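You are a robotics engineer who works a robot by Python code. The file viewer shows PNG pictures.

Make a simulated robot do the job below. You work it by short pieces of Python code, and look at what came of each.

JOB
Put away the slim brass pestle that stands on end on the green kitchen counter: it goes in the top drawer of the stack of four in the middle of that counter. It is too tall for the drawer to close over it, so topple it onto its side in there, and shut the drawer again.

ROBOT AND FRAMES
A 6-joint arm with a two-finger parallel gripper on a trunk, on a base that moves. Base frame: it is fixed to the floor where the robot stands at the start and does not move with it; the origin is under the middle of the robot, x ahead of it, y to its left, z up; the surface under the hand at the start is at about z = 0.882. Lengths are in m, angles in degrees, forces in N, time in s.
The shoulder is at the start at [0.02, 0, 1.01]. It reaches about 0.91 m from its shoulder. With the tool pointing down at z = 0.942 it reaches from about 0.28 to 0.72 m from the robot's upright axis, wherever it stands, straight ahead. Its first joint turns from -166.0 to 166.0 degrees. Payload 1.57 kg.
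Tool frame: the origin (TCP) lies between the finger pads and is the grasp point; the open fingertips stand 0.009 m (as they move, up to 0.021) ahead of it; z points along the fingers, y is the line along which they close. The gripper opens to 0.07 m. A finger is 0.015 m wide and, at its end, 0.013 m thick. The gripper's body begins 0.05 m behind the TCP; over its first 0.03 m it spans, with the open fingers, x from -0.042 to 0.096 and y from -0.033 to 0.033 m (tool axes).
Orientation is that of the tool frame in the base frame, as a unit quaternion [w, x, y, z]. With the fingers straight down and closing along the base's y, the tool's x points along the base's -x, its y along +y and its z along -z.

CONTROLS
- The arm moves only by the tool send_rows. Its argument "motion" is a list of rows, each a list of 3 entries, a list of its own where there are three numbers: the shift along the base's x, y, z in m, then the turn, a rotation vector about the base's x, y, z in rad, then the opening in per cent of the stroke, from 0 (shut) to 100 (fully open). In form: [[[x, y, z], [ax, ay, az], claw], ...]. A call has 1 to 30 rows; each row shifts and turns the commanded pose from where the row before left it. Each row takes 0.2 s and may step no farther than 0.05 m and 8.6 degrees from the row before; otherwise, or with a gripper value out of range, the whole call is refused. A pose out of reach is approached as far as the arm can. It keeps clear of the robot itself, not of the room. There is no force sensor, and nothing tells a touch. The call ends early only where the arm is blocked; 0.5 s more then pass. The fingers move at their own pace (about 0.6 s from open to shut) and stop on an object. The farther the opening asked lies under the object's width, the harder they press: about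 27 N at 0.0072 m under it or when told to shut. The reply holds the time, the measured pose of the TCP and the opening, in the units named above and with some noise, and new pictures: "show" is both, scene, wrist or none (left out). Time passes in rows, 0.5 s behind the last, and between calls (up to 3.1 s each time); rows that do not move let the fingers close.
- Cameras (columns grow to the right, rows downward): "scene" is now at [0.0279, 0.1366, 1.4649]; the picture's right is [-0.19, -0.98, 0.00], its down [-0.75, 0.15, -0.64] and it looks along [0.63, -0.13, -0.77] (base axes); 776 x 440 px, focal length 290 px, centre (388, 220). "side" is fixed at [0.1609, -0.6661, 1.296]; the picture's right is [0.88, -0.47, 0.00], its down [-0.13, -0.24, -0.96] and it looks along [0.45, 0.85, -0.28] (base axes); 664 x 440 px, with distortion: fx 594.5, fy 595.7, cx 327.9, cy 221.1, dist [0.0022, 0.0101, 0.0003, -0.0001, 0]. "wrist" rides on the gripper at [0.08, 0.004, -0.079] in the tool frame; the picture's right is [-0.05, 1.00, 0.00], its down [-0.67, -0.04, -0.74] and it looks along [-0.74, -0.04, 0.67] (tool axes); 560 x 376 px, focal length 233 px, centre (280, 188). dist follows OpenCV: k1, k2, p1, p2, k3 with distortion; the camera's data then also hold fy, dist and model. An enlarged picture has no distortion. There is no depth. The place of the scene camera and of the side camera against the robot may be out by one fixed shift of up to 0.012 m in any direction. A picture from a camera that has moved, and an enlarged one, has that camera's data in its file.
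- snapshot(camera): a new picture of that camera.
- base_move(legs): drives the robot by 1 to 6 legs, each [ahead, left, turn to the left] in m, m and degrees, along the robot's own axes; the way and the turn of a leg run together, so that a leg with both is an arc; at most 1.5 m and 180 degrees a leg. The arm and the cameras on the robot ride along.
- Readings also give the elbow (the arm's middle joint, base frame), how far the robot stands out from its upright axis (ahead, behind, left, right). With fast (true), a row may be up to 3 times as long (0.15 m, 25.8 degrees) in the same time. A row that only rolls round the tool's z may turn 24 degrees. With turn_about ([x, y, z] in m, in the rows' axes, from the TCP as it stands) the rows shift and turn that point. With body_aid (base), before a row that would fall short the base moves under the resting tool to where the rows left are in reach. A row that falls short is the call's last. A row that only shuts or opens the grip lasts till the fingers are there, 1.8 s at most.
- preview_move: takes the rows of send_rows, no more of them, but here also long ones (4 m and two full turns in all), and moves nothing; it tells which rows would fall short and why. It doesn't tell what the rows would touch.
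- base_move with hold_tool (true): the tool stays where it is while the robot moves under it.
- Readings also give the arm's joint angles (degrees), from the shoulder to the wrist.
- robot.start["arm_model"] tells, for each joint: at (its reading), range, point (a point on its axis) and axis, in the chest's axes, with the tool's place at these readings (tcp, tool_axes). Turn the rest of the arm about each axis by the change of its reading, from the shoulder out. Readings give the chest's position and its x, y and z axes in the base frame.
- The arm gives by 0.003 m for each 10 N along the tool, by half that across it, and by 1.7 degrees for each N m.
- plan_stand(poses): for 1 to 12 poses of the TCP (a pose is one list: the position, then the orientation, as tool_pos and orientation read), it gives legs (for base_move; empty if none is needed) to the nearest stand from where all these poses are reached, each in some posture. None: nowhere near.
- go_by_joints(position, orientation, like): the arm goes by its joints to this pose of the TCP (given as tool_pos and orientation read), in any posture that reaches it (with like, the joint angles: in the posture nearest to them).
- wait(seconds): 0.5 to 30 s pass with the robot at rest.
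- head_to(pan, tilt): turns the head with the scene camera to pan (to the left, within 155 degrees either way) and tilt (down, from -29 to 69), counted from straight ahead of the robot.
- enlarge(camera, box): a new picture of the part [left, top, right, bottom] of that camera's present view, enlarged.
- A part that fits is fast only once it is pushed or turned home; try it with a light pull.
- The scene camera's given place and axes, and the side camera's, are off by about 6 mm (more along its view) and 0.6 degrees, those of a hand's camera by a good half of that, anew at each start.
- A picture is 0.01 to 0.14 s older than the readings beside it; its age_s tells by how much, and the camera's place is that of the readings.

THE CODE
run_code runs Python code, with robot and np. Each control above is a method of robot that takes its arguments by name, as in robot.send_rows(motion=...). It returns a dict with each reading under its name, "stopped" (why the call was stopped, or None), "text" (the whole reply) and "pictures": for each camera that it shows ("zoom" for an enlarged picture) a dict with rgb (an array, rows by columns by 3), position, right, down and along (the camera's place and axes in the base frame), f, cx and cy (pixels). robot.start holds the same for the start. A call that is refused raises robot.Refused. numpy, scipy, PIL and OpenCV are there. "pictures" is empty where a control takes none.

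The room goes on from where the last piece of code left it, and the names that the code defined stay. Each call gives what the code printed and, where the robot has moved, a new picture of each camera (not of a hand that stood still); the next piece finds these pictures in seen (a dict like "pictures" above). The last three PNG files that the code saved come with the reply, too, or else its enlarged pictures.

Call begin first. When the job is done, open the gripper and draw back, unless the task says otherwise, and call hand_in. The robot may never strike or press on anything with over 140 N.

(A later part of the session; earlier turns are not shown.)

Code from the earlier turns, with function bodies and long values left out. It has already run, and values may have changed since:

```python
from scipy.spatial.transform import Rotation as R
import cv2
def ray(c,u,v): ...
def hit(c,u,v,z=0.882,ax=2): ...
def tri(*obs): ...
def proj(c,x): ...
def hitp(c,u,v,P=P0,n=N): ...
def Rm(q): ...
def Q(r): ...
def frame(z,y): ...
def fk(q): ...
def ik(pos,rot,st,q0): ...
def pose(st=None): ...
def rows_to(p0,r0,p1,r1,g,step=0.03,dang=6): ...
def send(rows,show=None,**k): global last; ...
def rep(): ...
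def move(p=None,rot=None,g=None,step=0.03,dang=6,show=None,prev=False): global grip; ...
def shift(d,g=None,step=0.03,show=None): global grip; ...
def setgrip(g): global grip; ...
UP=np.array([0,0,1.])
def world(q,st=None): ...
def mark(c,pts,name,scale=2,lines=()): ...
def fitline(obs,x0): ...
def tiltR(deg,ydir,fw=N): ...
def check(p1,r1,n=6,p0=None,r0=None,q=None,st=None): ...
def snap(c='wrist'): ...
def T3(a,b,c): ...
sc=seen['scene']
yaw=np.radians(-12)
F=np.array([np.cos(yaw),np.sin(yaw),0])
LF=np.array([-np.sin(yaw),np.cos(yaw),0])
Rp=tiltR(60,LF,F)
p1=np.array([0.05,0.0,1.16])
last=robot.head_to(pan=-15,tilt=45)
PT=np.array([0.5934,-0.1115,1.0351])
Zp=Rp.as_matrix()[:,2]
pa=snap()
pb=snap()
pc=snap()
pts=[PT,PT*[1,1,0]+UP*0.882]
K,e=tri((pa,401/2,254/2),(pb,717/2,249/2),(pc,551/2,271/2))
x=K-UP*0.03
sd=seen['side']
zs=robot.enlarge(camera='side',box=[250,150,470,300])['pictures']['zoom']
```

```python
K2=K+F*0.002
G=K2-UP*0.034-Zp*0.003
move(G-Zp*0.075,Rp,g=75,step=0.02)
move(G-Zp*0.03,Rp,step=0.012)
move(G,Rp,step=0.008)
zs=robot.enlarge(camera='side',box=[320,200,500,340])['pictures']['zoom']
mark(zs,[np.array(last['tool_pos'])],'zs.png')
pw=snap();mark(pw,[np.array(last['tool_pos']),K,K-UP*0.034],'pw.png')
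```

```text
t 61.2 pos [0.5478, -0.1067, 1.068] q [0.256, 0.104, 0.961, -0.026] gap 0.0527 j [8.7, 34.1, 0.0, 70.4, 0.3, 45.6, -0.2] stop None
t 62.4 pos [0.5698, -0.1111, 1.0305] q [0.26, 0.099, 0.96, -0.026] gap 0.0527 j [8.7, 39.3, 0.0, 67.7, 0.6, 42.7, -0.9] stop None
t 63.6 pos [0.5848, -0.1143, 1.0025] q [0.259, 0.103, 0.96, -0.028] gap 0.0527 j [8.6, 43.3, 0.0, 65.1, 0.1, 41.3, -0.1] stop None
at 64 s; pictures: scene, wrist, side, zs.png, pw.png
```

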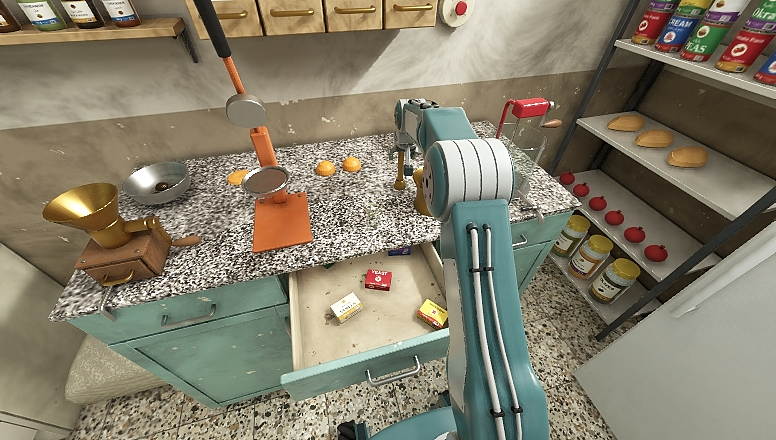

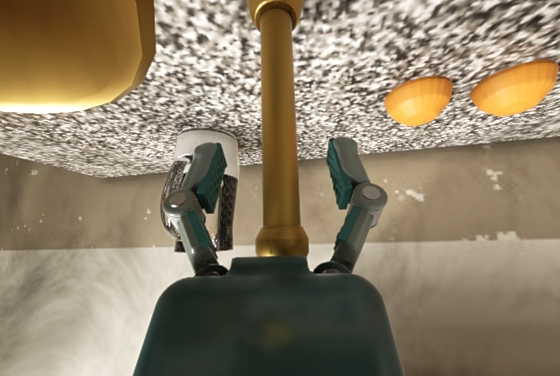

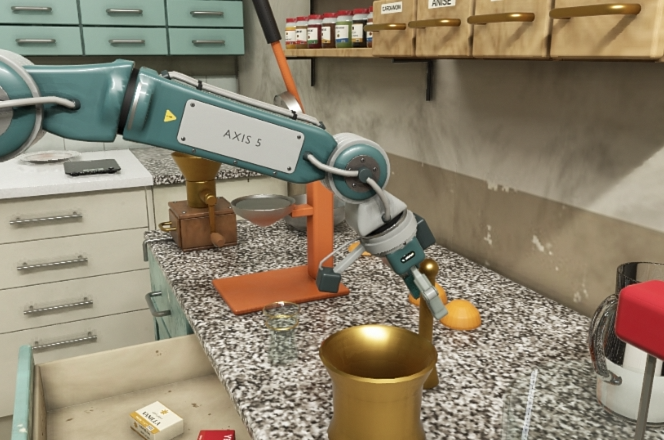

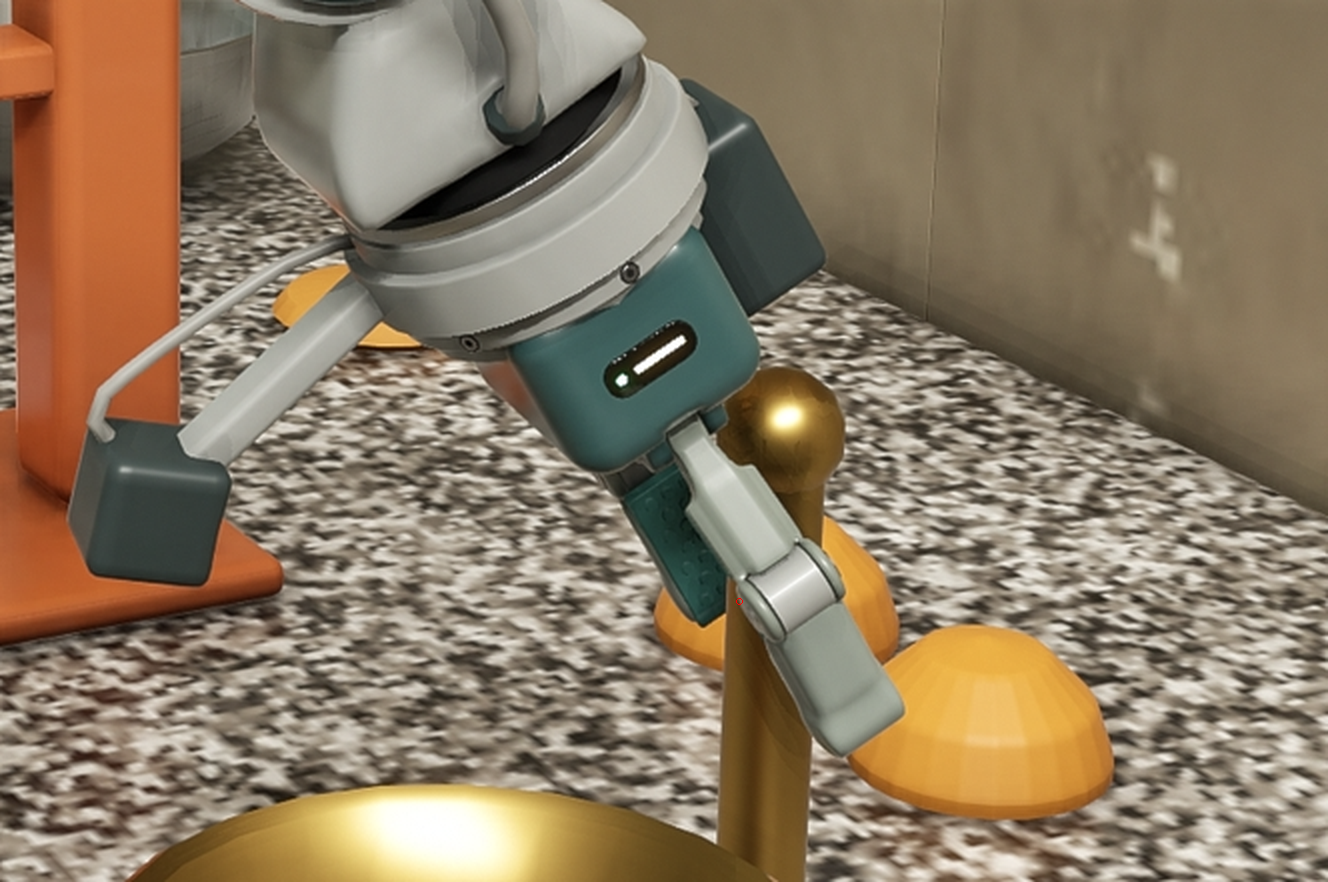

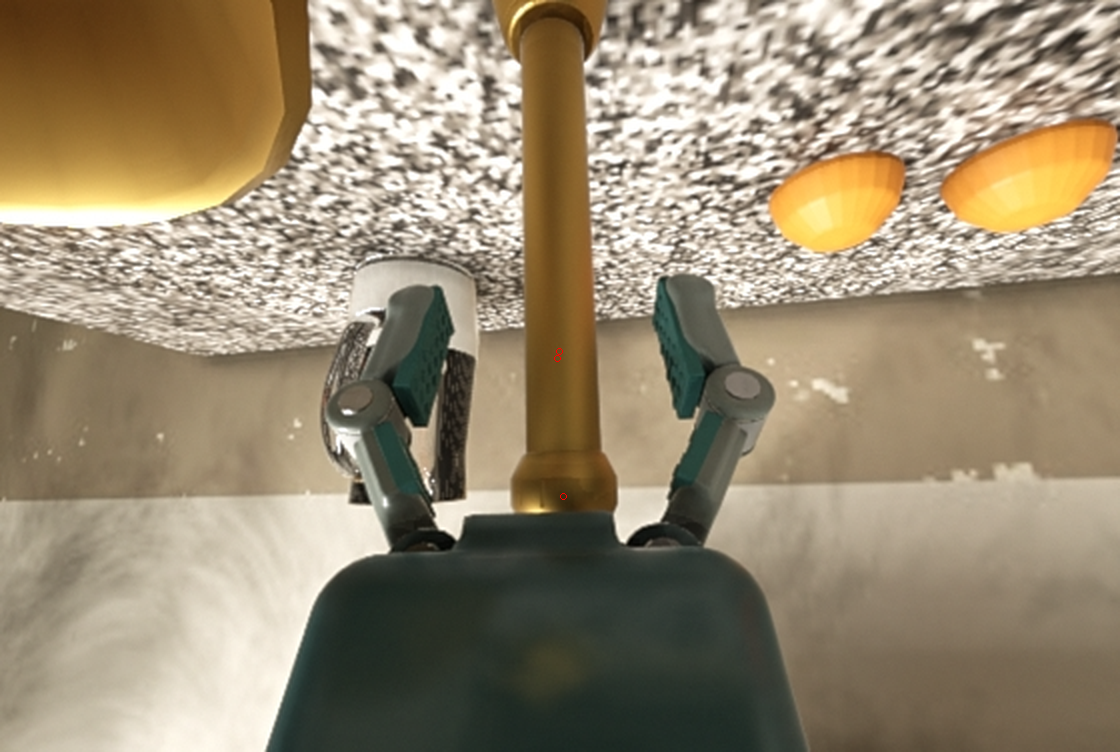

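```python
send([[[0,0,0],[0,0,0],float(g)] for g in (55,40,30,22,14,6,0,0)]);grip=0;rep()
pG=np.array(last['tool_pos']);RG=Rm(last['orientation'])
g0=snap()
shift(UP*0.025,step=0.006)
zs=robot.enlarge(camera='side',box=[300,200,520,420])['pictures']['zoom']
g1=snap()
mark(zs,[],'zs.png');mark(g0,[],'g0.png');mark(g1,[],'g1.png')
```

```text
t 66.0 pos [0.5845, -0.1143, 1.0027] q [0.258, 0.103, 0.96, -0.027] gap 0.0179 j [8.6, 43.4, 0.0, 65.0, 0.1, 41.5, -0.2] stop None
t 67.5 pos [0.5863, -0.1149, 1.028] q [0.256, 0.103, 0.961, -0.028] gap 0.0179 j [8.6, 42.7, 0.0, 62.2, 0.0, 45.1, -0.1] stop None
at 67 s; pictures: scene, wrist, side, zs.png, g0.png, g1.png
```

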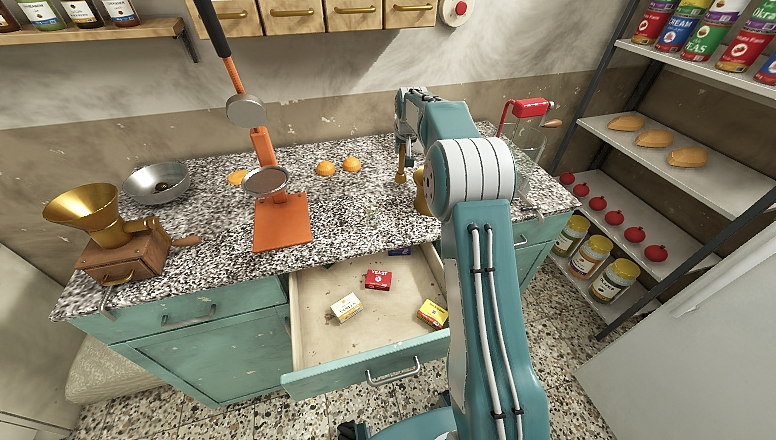

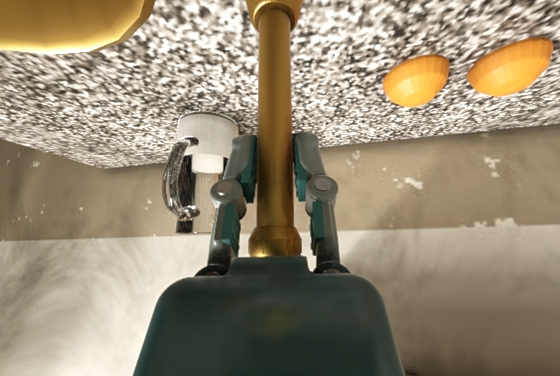

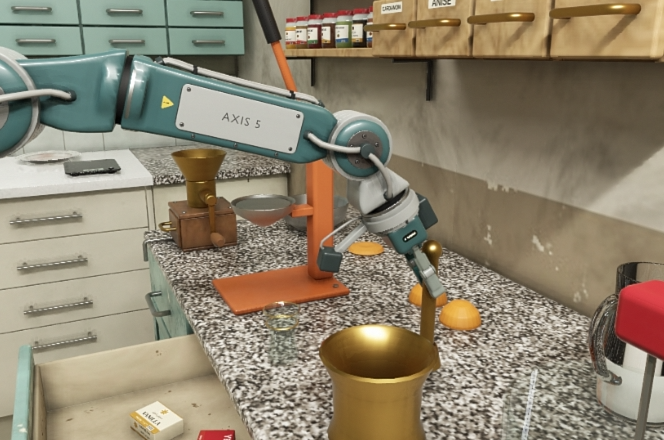

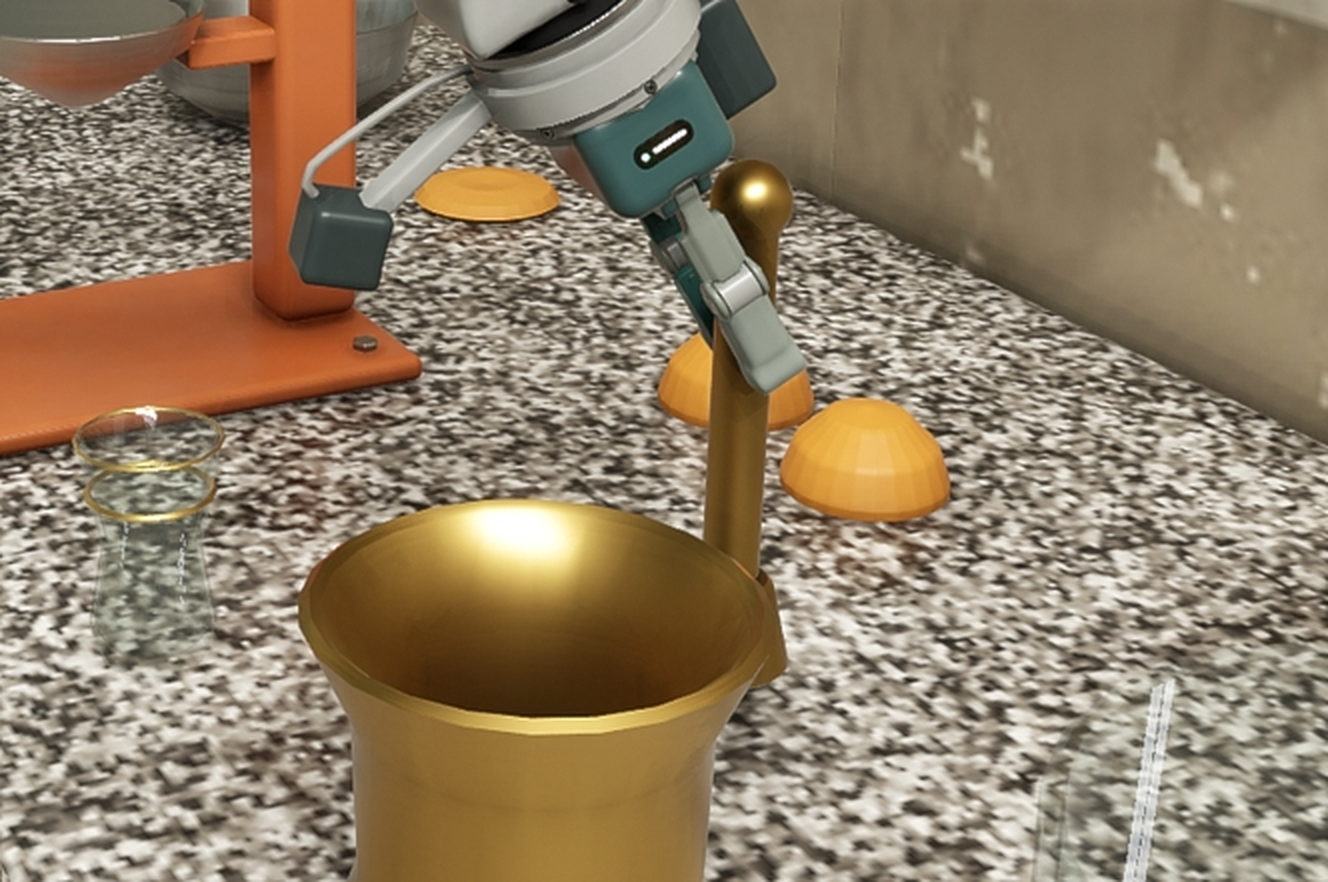

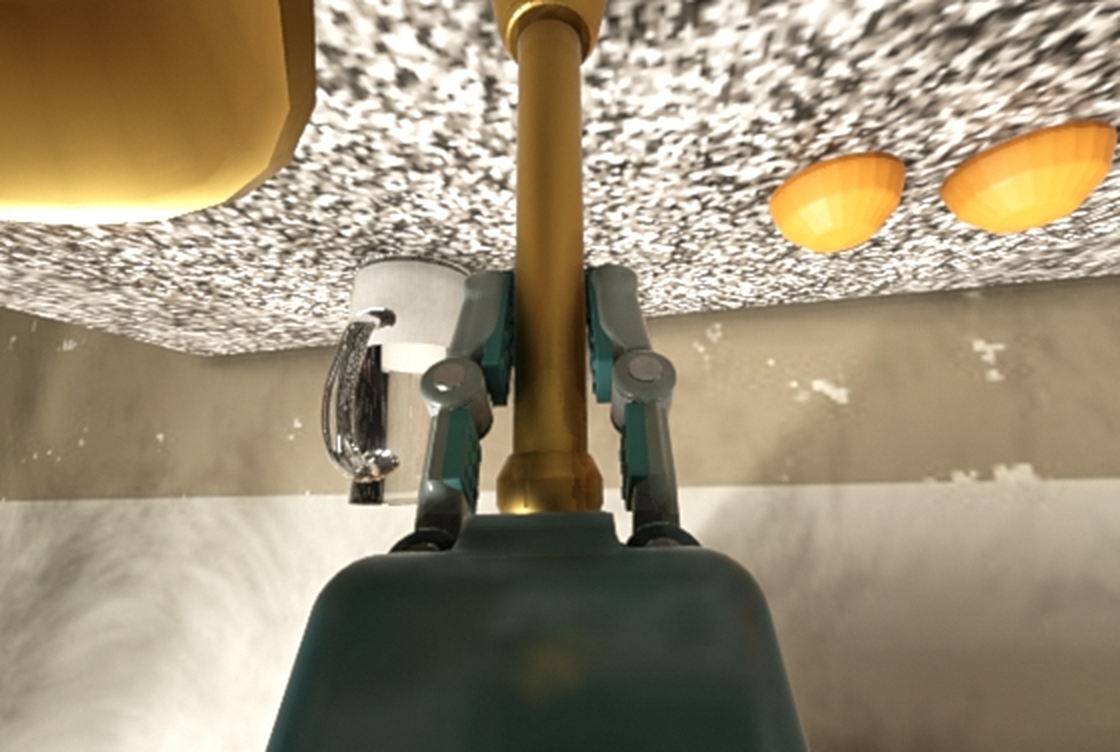

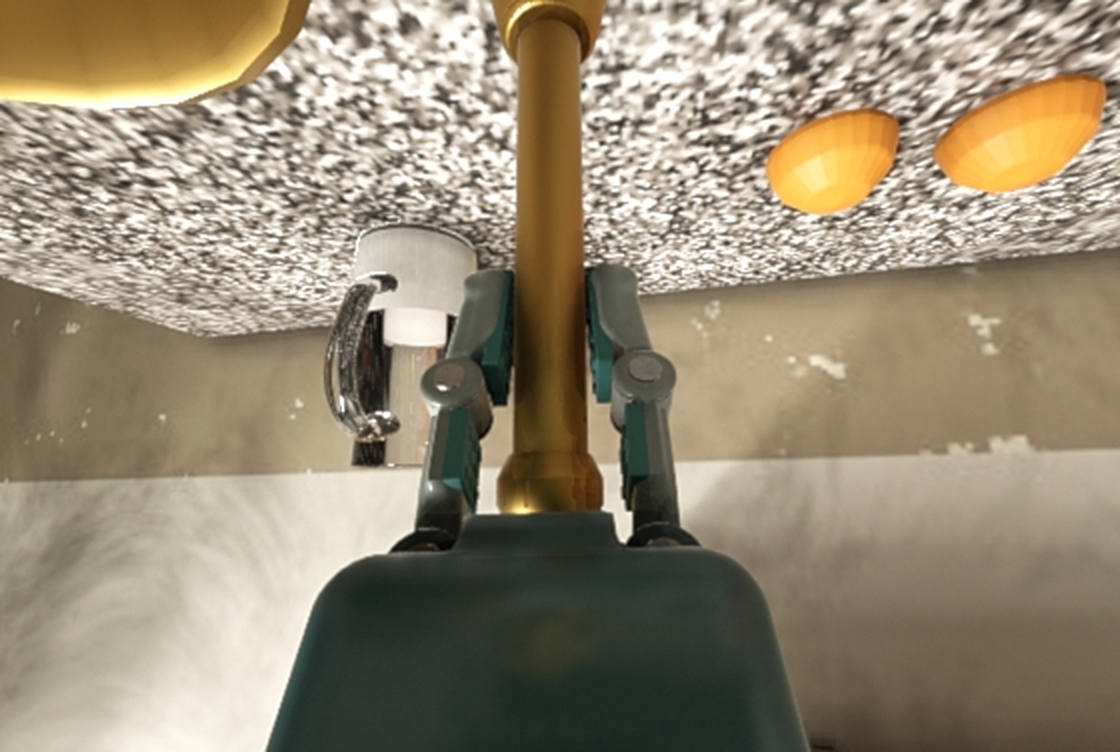

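```python
shift(UP*0.115,step=0.015)
p1=np.array([0.40,-0.02,1.143])
move(p1,Rp,step=0.02)
last=robot.base_move(legs=[[-0.20,0.04,0]]);rep();print(last['robot x, y, heading'])
last=robot.head_to(pan=-10,tilt=50)
```

```text
t 69.6 pos [0.5869, -0.1114, 1.1433] q [0.256, 0.103, 0.961, -0.028] gap 0.0179 j [8.4, 42.6, 0.0, 43.8, -0.1, 63.6, 0.1] stop None
t 72.2 pos [0.3991, -0.0205, 1.1422] q [0.256, 0.098, 0.961, -0.028] gap 0.0179 j [1.9, 5.8, 0.0, 99.4, -4.5, 45.0, 8.5] stop None
t 73.9 pos [0.2058, 0.0293, 1.1423] q [0.257, 0.1, 0.961, -0.027] gap 0.0179 j [2.0, 5.8, 0.0, 99.3, -4.4, 45.1, 8.3] stop None
[-0.3378, 0.0919, -3.9]
at 75 s; pictures: scene, wrist, side
```

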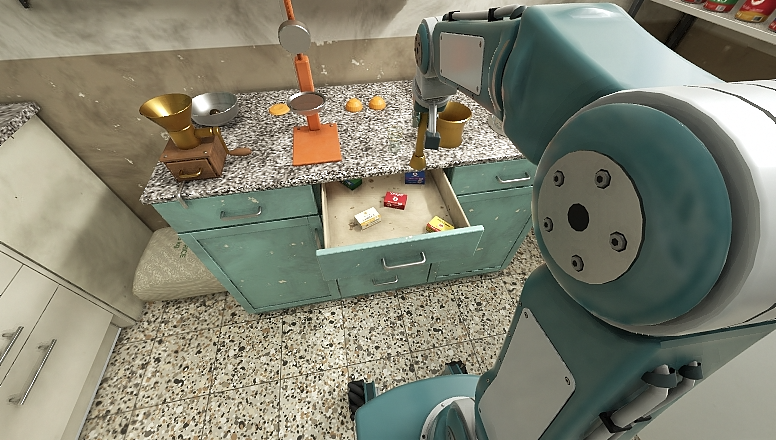

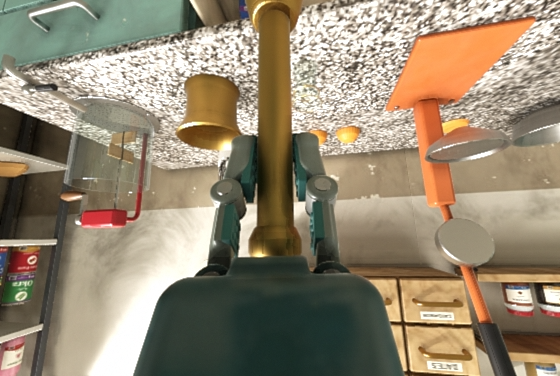

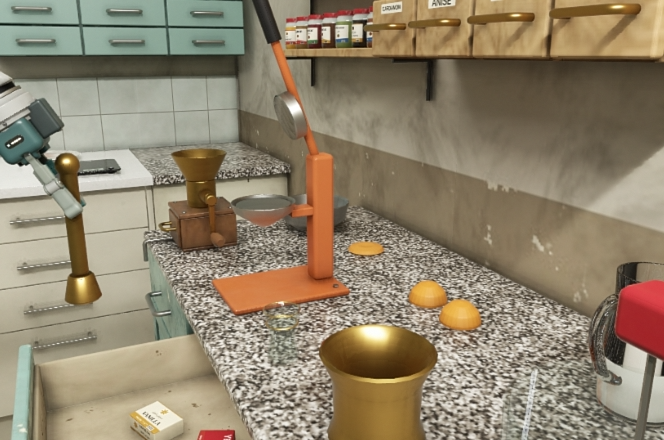

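```python
def avgpose(n=4):
    ps=[];rs=[]
    for i in range(n):
        s=robot.send_rows(motion=[[[0,0,0],[0,0,0],float(grip)]]);ps.append(s['tool_pos']);rs.append(Rm(s['orientation']).as_quat())
    return np.mean(ps,0),R.from_quat(rs).mean()
B=np.array([0.197,0.042,0.747])
Rpl=R.from_rotvec(UP*np.radians(4))*RG
hG=pG[2]-0.882
Tpl=B+UP*hG-F*0.002
move(Tpl+UP*0.15,Rpl,step=0.02)
move(Tpl+UP*0.06,Rpl,step=0.012)
move(Tpl+UP*0.015,Rpl,step=0.008)
zz=robot.enlarge(camera='scene',box=[310,160,490,270])
zs=robot.enlarge(camera='side',box=[0,270,256,440])
```

```text
t 77.5 pos [0.1937, 0.0404, 1.0176] q [0.26, 0.07, 0.963, -0.019] gap 0.0179 j [1.2, 10.4, 0.0, 114.7, -3.8, 24.9, 6.3] stop None
t 79.5 pos [0.1966, 0.0453, 0.9263] q [0.26, 0.07, 0.963, -0.019] gap 0.0179 j [0.8, 19.3, 0.0, 119.7, -9.5, 11.1, 12.5] stop None
t 81.0 pos [0.1957, 0.0414, 0.8846] q [0.259, 0.065, 0.964, -0.017] gap 0.0179 j [1.2, 24.3, 0.0, 121.1, -16.3, 4.7, 18.6] stop None
at 81 s; pictures: scene, wrist, side, 097_zoom.png, 098_zoom.png
```

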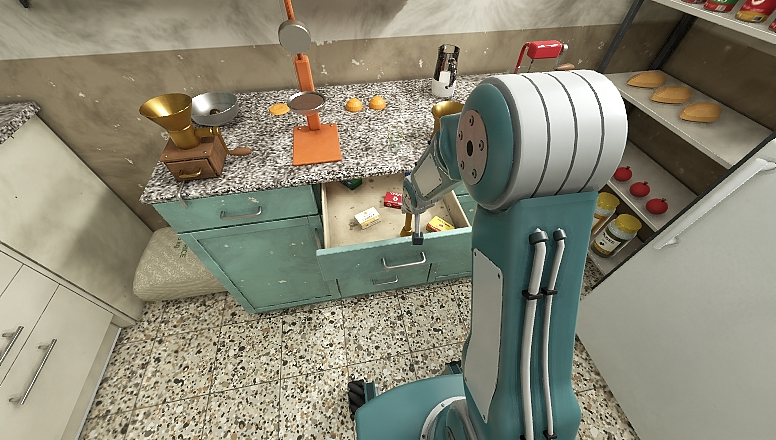

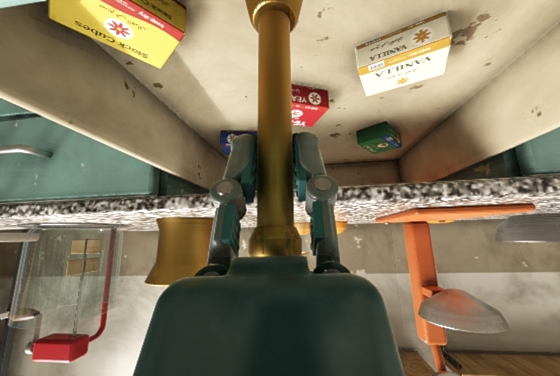

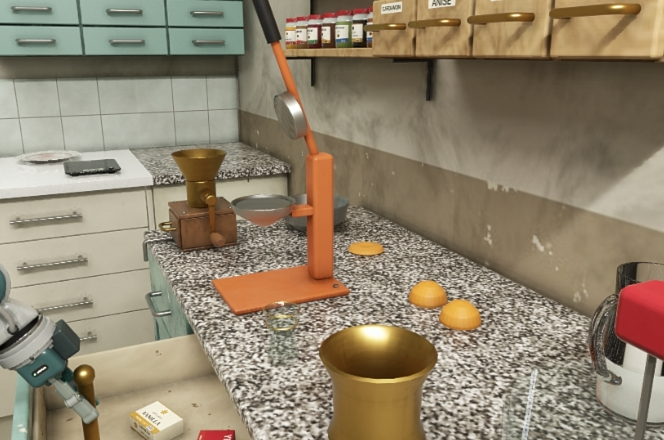

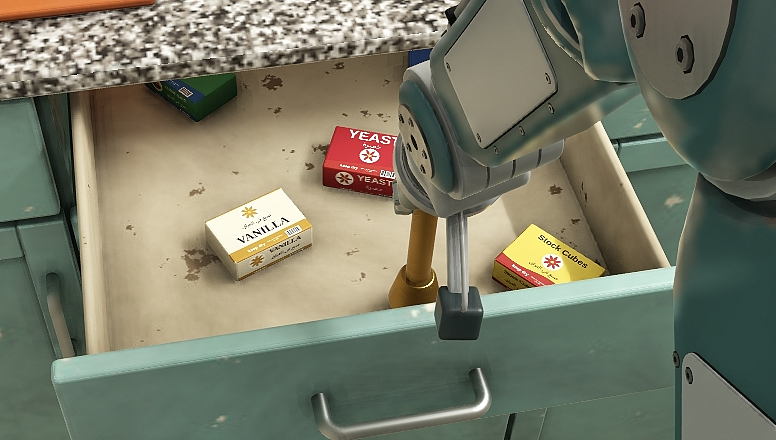

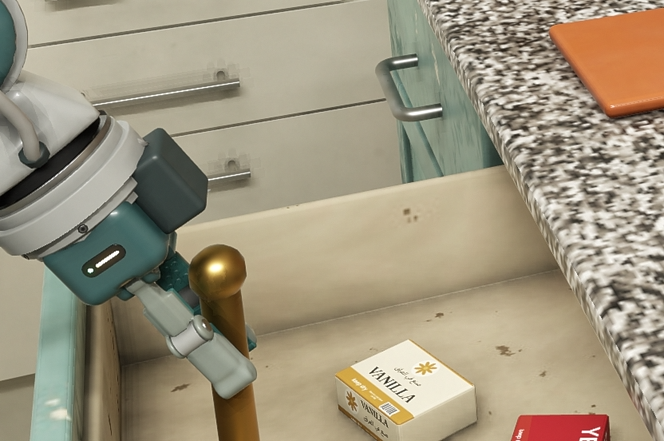

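```python
shift(UP*0.02,step=0.01)
last=robot.base_move(legs=[[-0.09,0,0]],hold_tool=True);rep();print(last['robot x, y, heading'])
p,rr=avgpose();print(p,(Rpl*rr.inv()).as_rotvec(degrees=True))
send(rows_to(p,rr,Tpl+UP*0.008,Rpl,grip,0.006));rep()
p,rr=avgpose();print(p,(Rpl*rr.inv()).as_rotvec(degrees=True),Tpl)
def gray(c): return cv2.cvtColor(c['rgb'],cv2.COLOR_RGB2GRAY).astype(np.float32)
def flow(a,b,box):
    l,t_,r_,b_=box
    A=gray(a)[t_:b_,l:r_];B_=gray(b)[t_:b_,l:r_]
    w=np.eye(2,3,dtype=np.float32)
    try:
        _,w=cv2.findTransformECC(A,B_,w,cv2.MOTION_TRANSLATION,(3,100,1e-5),None,3)
    except Exception as ex: return None
    return w[:,2].round(2)
prev=snap()
for i in range(4):
    send([[[0,0,-0.002],[0,0,0],0.0],[[0,0,0],[0,0,0],0.0]])
    cur=snap();print(i,last['tool_pos'],'van',flow(prev,cur,(345,5,460,105)),'stock',flow(prev,cur,(60,0,200,80)),'pestle',flow(prev,cur,(252,0,298,30)));prev=cur
```

```text
t 81.9 pos [0.195, 0.0421, 0.9047] q [0.257, 0.067, 0.964, -0.014] gap 0.0179 j [1.5, 21.8, 0.0, 120.6, -6.3, 7.6, 8.6] stop None
t 84.3 pos [0.197, 0.0411, 0.9036] q [0.257, 0.067, 0.964, -0.014] gap 0.0179 j [1.3, 32.4, 0.0, 102.0, -3.5, 15.5, 6.0] stop None
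[-0.4236, 0.096, -3.8]
[0.1971 0.041  0.9038] [-0.3833 -0.1998 -0.3909]
t 86.9 pos [0.1956, 0.0413, 0.8767] q [0.259, 0.07, 0.963, -0.018] gap 0.0179 j [0.9, 34.9, 0.0, 103.2, -8.1, 11.8, 11.0] stop None
[0.1955 0.0412 0.8767] [ 0.1273  0.015  -0.018 ] [0.195  0.0424 0.8677]
0 [0.1956, 0.0419, 0.8758] van [0.41 0.98] stock [0.8  1.75] pestle [-0.69  1.38]
1 [0.1953, 0.0424, 0.8732] van [-0.29  2.15] stock [0.47 3.55] pestle [-2.25  6.88]
2 [0.1958, 0.0429, 0.8694] van [0.35 3.49] stock [4.38 7.13] pestle [-2.4  13.22]
3 [0.1951, 0.0425, 0.8681] van [0.26 1.23] stock [1.49 2.77] pestle [-1.59  4.66]
at 90 s; pictures: scene, wrist, side
```

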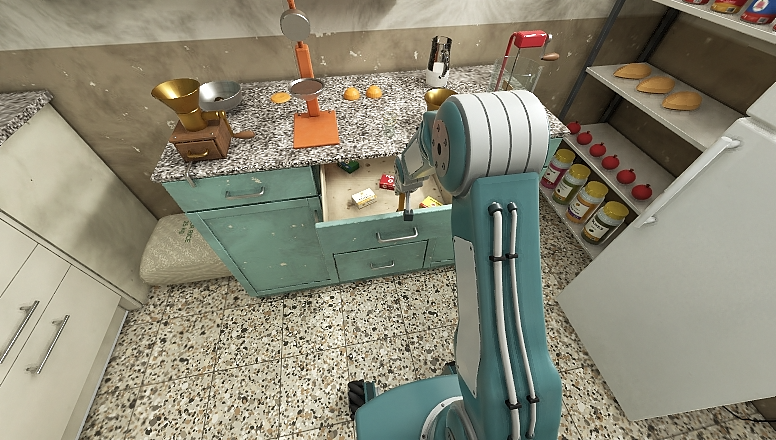

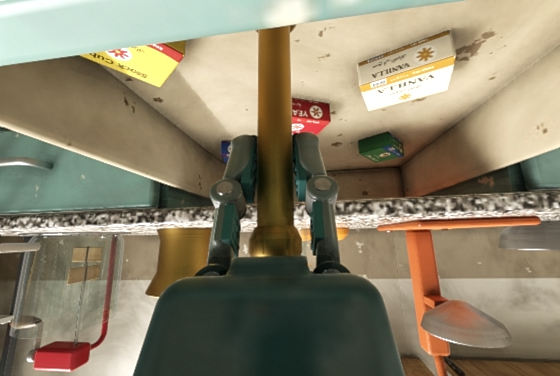

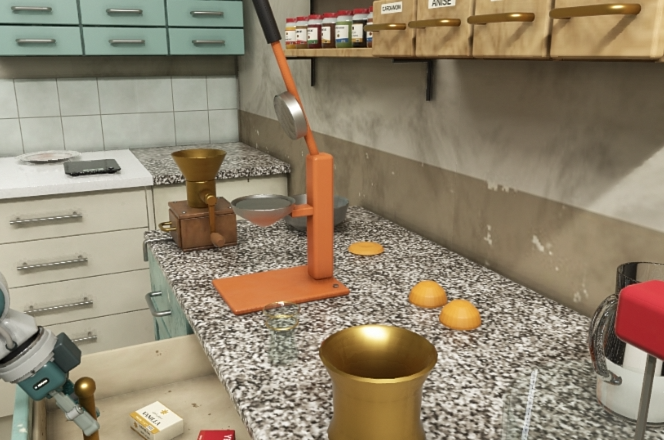

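```python
for i in range(3):
    send([[[0,0,-0.0015],[0,0,0],0.0],[[0,0,0],[0,0,0],0.0]])
    cur=snap();fv=flow(prev,cur,(345,25,460,115))
    print(i,last['tool_pos'],last['orientation'],'van',fv,'yeast',flow(prev,cur,(298,90,335,130)),'knob',flow(prev,cur,(250,215,300,255)));prev=cur
    if fv is not None and abs(fv[1])<0.3 and i>0: break
```

```text
0 [0.195, 0.0425, 0.8681] [0.26, 0.069, 0.963, -0.019] van [ 0.05 -0.07] yeast [ 0.02 -0.11] knob [ 0.08 -0.05]
1 [0.1958, 0.0428, 0.8682] [0.26, 0.069, 0.963, -0.019] van [ 0.09 -0.18] yeast [ 0.  -0.1] knob [ 0.08 -0.02]
at 91 s; pictures: scene, wrist, side
```

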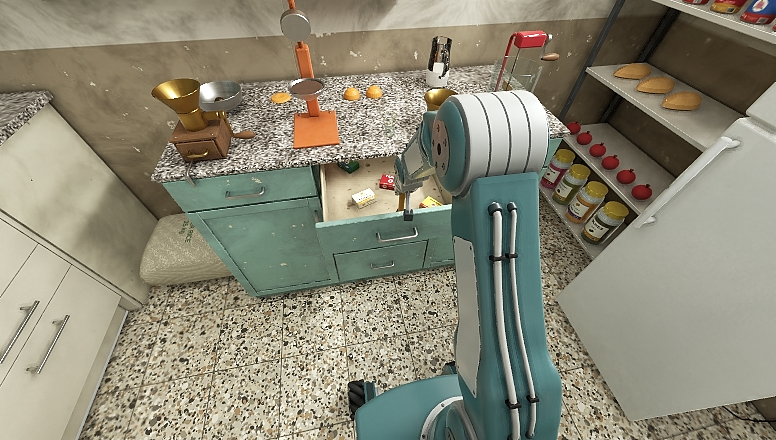

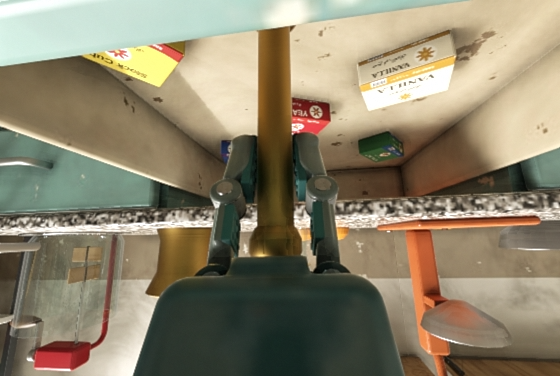

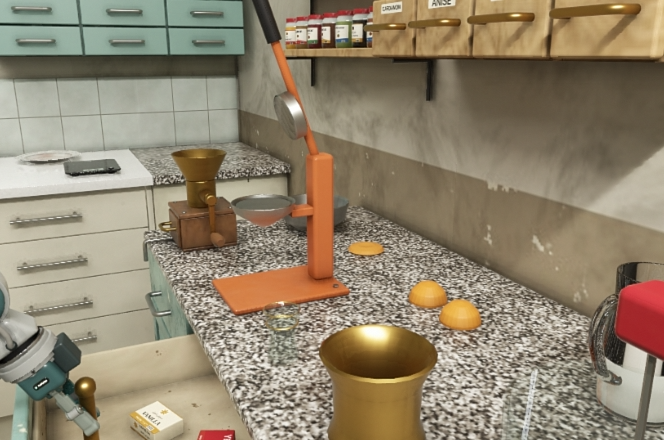

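```python
send([[[0,0,0.0025],[0,0,0],0.0],[[0,0,0],[0,0,0],0.0]]);rep()
send([[[0,0,0],[0,0,0],float(g)] for g in (12,20,27,34,45,60,75,75)]);grip=75;rep()
o1=snap()
Zpl=Rpl.as_matrix()[:,2]
shift(-Zpl*0.09,step=0.01)
o2=snap()
mark(o1,[],'o1.png');mark(o2,[B+UP*0.153],'o2.png')
```

```text
t 91.8 pos [0.1956, 0.0428, 0.8682] q [0.261, 0.069, 0.963, -0.019] gap 0.0179 j [0.9, 35.9, 0.0, 103.2, -9.0, 10.7, 11.8] stop None
t 94.4 pos [0.1954, 0.0428, 0.8675] q [0.258, 0.068, 0.963, -0.021] gap 0.0519 j [0.8, 36.0, 0.0, 103.1, -9.4, 11.1, 12.2] stop None
t 96.6 pos [0.1503, 0.0503, 0.9464] q [0.259, 0.068, 0.963, -0.02] gap 0.0519 j [0.6, 22.5, 0.0, 110.6, -6.7, 17.0, 9.6] stop None
at 97 s; pictures: scene, wrist, side, o1.png, o2.png
```

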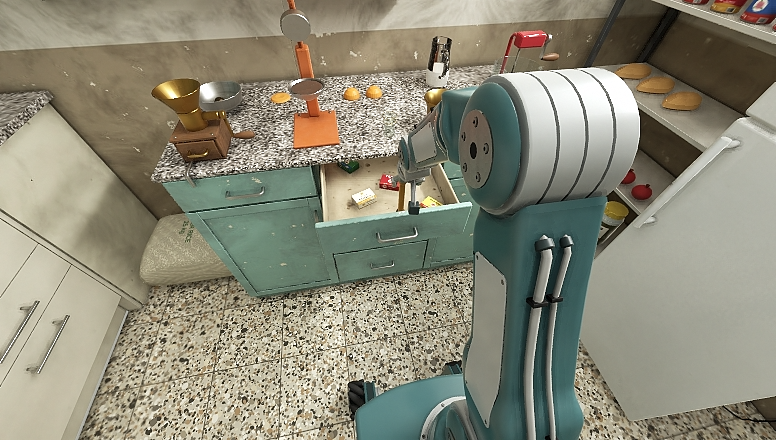

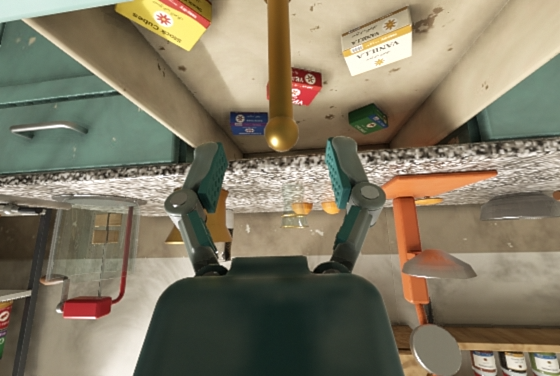

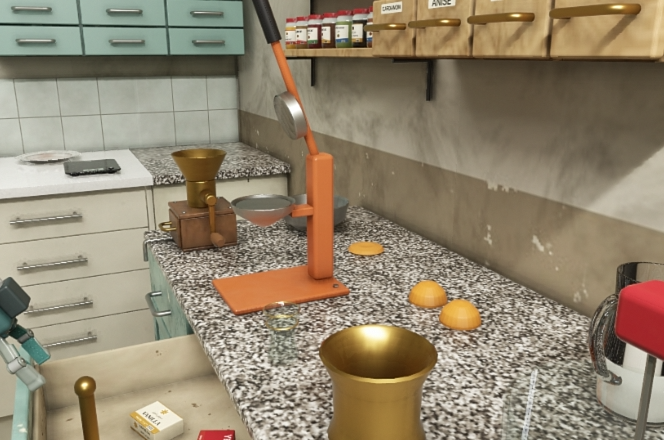

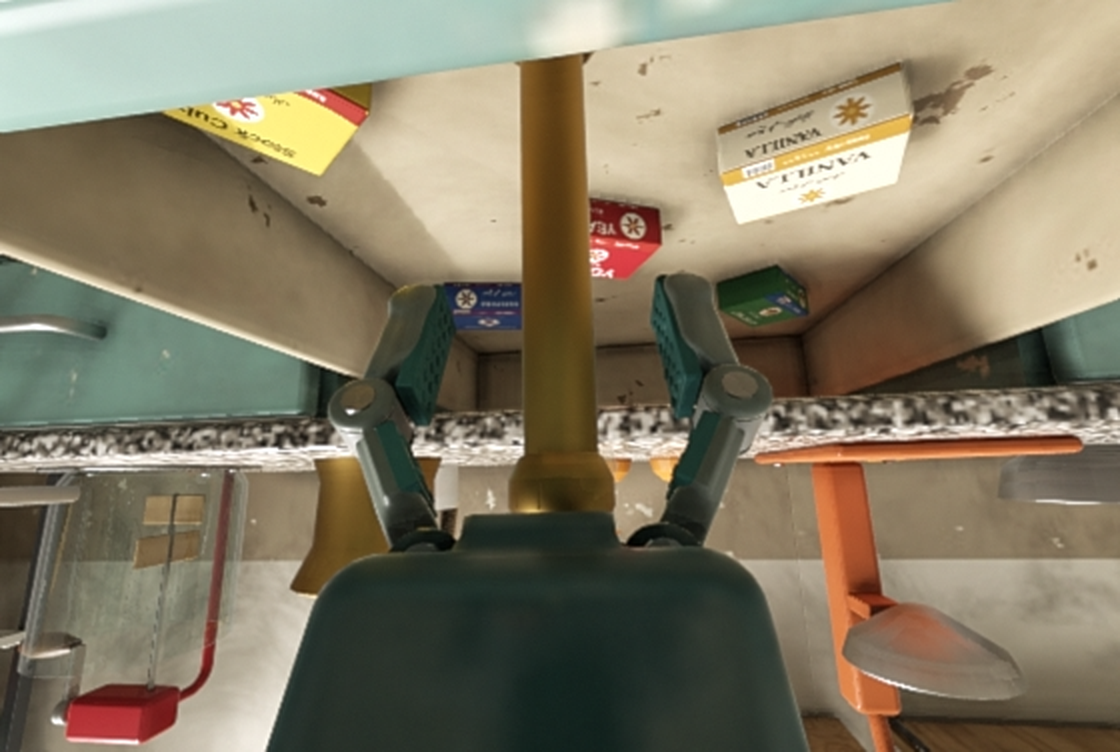

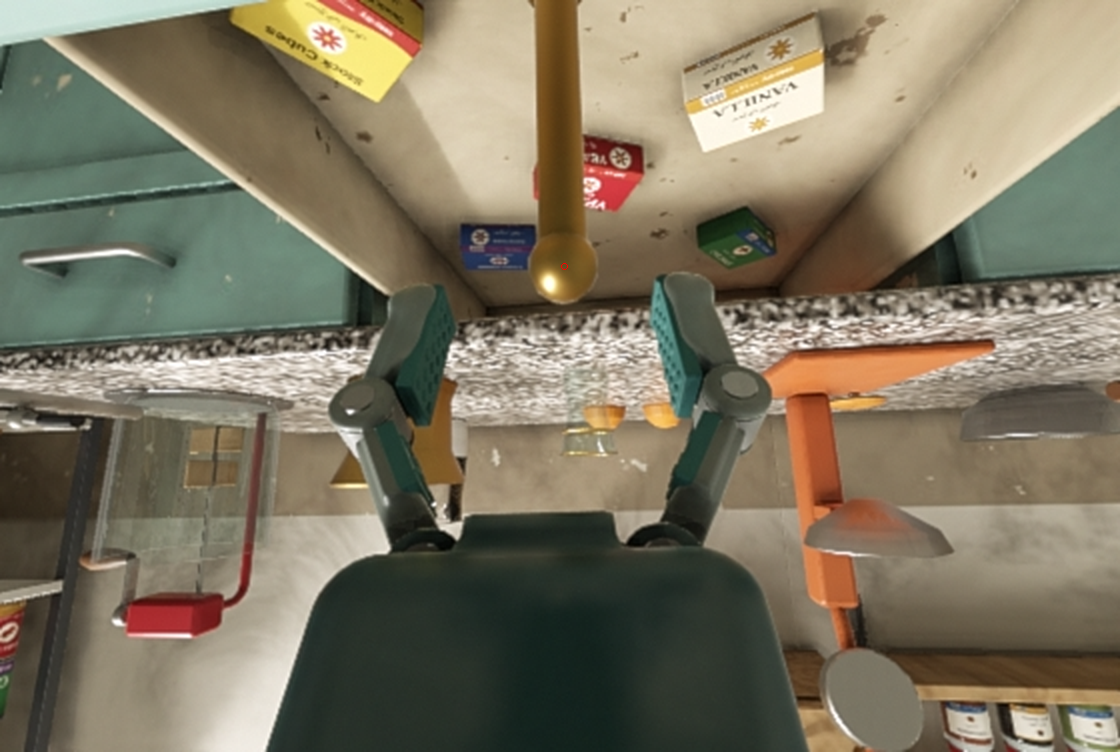

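```python
KD=B+UP*0.153
Rk=frame(-UP,[-1,0,0])
print(Rk.as_matrix())
shift(UP*0.05)
p1=np.array([KD[0],KD[1]-0.04,1.0])
q=check(p1,Rk)
pv=robot.preview_move(motion=rows_to(*pose(),p1,Rk,grip))['text'];print(pv)
if 'fall short:' not in pv:
    move(p1,Rk,g=16)
    k1=snap()
    move(np.array([KD[0],KD[1]-0.036,0.904]),Rk,step=0.015)
    k2=snap()
    mark(k1,[KD,B],'k1.png');mark(k2,[KD,B,np.array(last['tool_pos'])],'k2.png',lines=[(B,B+np.array([0,0.18,0]))])
```

```text
[[ 0. -1.  0.]
 [-1.  0. -0.]
 [ 0.  0. -1.]]
t 97.5 pos [0.1512, 0.0483, 0.9949] q [0.256, 0.068, 0.964, -0.018] gap 0.0519 j [0.6, 18.3, 0.0, 107.5, -4.6, 24.3, 7.4] stop None
[  0.7  18.8   0.  107.4  -4.2  24.2   6.9] 0.0
[  3.4  21.6   0.  101.6   7.4  32.4 -24.9] 0.0
[  5.2  25.4   0.   94.3  10.2  42.6 -47.5] 0.0
[  5.9  29.8   0.   86.2   8.7  53.1 -65.9] 0.0
[  5.9  34.5   0.   77.6   5.   63.  -82.7] 0.0
[  5.2  39.1   0.   69.2   0.   71.6 -99.1] 0.0
every row is in reach
t 101.3 pos [0.1966, 0.0037, 1.0009] q [0.005, -0.705, 0.709, 0.004] gap 0.0114 j [5.3, 38.6, 0.0, 69.5, 0.7, 72.0, -99.0] stop None
t 103.7 pos [0.1972, 0.0045, 0.9039] q [0.0, -0.707, 0.707, 0.0] gap 0.0114 j [5.0, 43.9, 0.0, 76.3, 0.1, 59.6, -98.9] stop None
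at 104 s; pictures: scene, wrist, side, k1.png, k2.png
```

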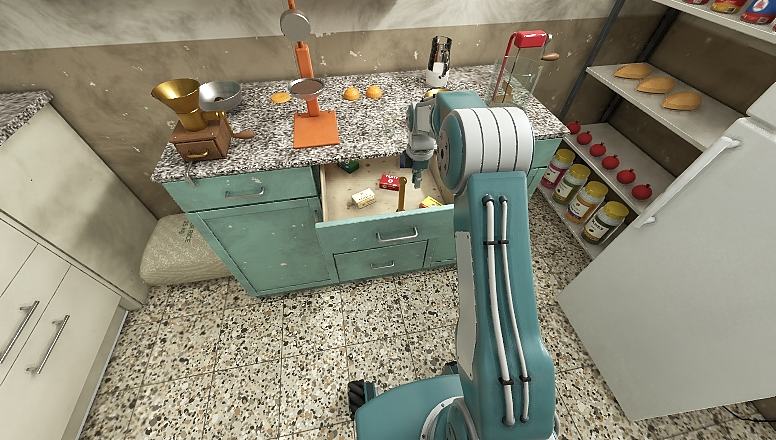

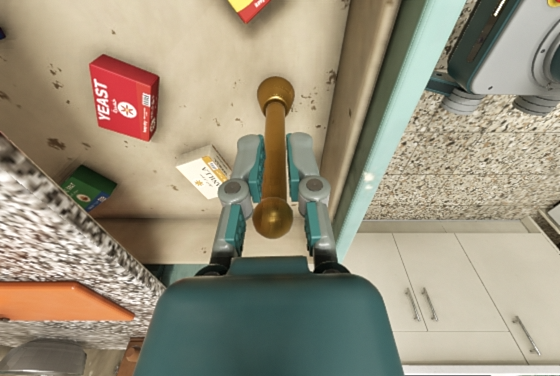

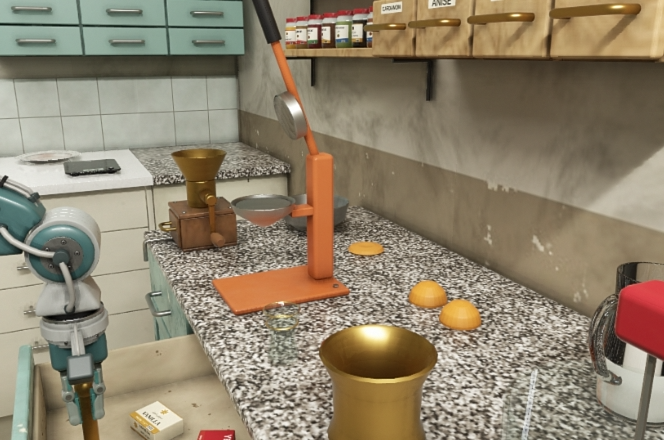

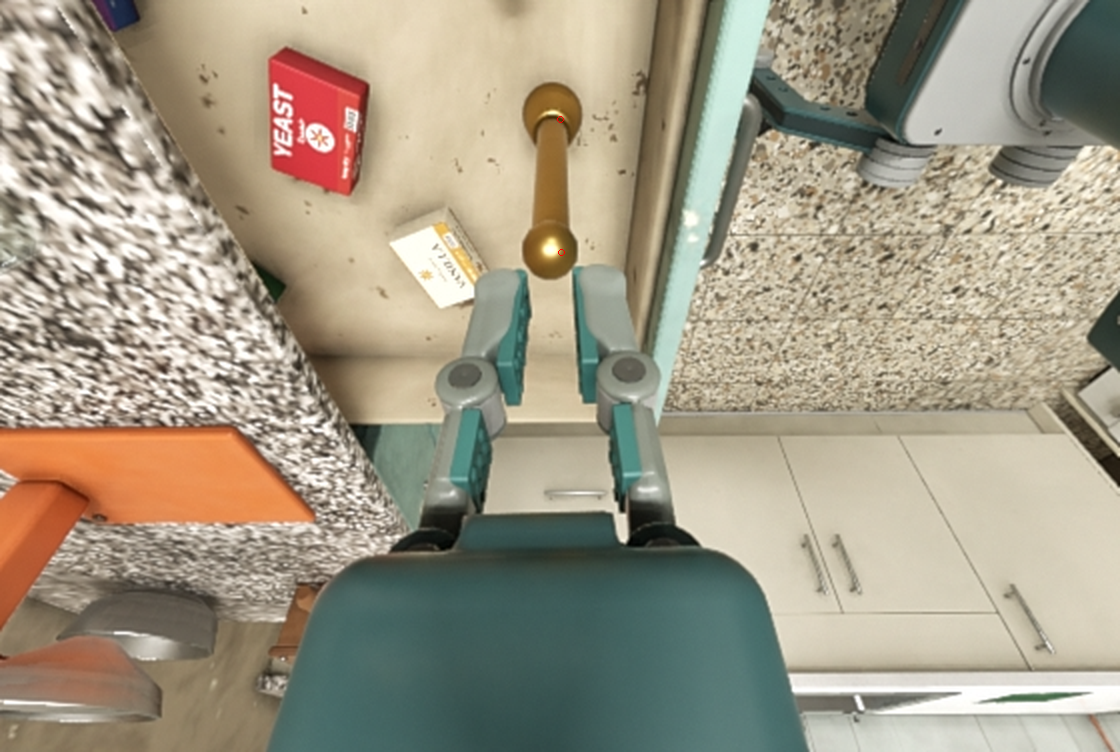

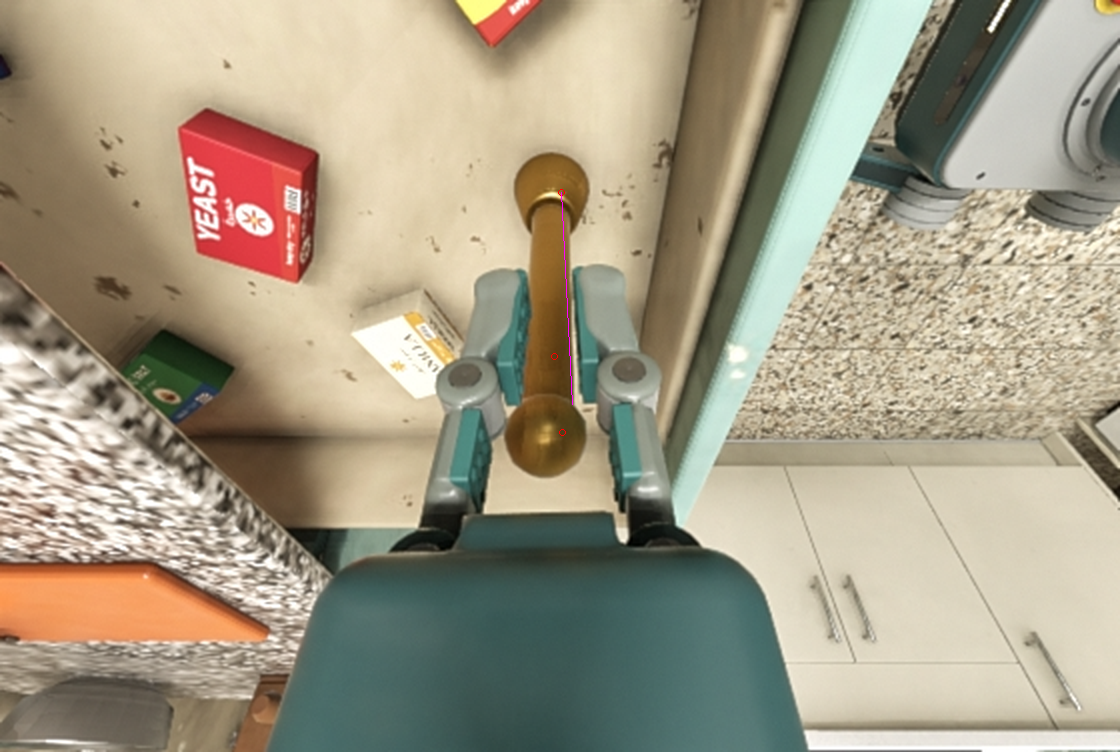

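```python
print('front wall',hit(k2,690/2,60/2,0.747),hit(k2,645/2,330/2,0.747),'van',hit(k2,422/2,289/2,0.747))
shift([0.0035,0.012,0],step=0.004)
k3=snap()
shift([-0.001,0.030,0],step=0.003)
k4=snap()
mark(k3,[],'k3.png');mark(k4,[],'k4.png')
```

```text
front wall [ 0.1388 -0.0146  0.747 ] [0.1452 0.1425 0.747 ] van [0.2877 0.1003 0.747 ]
t 104.8 pos [0.2, 0.0173, 0.9038] q [0.0, -0.707, 0.707, 0.0] gap 0.0114 j [3.8, 44.1, 0.0, 75.9, 0.0, 59.8, -97.7] stop None
t 107.3 pos [0.1994, 0.0471, 0.9045] q [0.0, -0.707, 0.707, 0.0] gap 0.0114 j [1.0, 43.5, 0.0, 77.1, 0.0, 59.2, -94.9] stop None
at 107 s; pictures: scene, wrist, side, k3.png, k4.png
```

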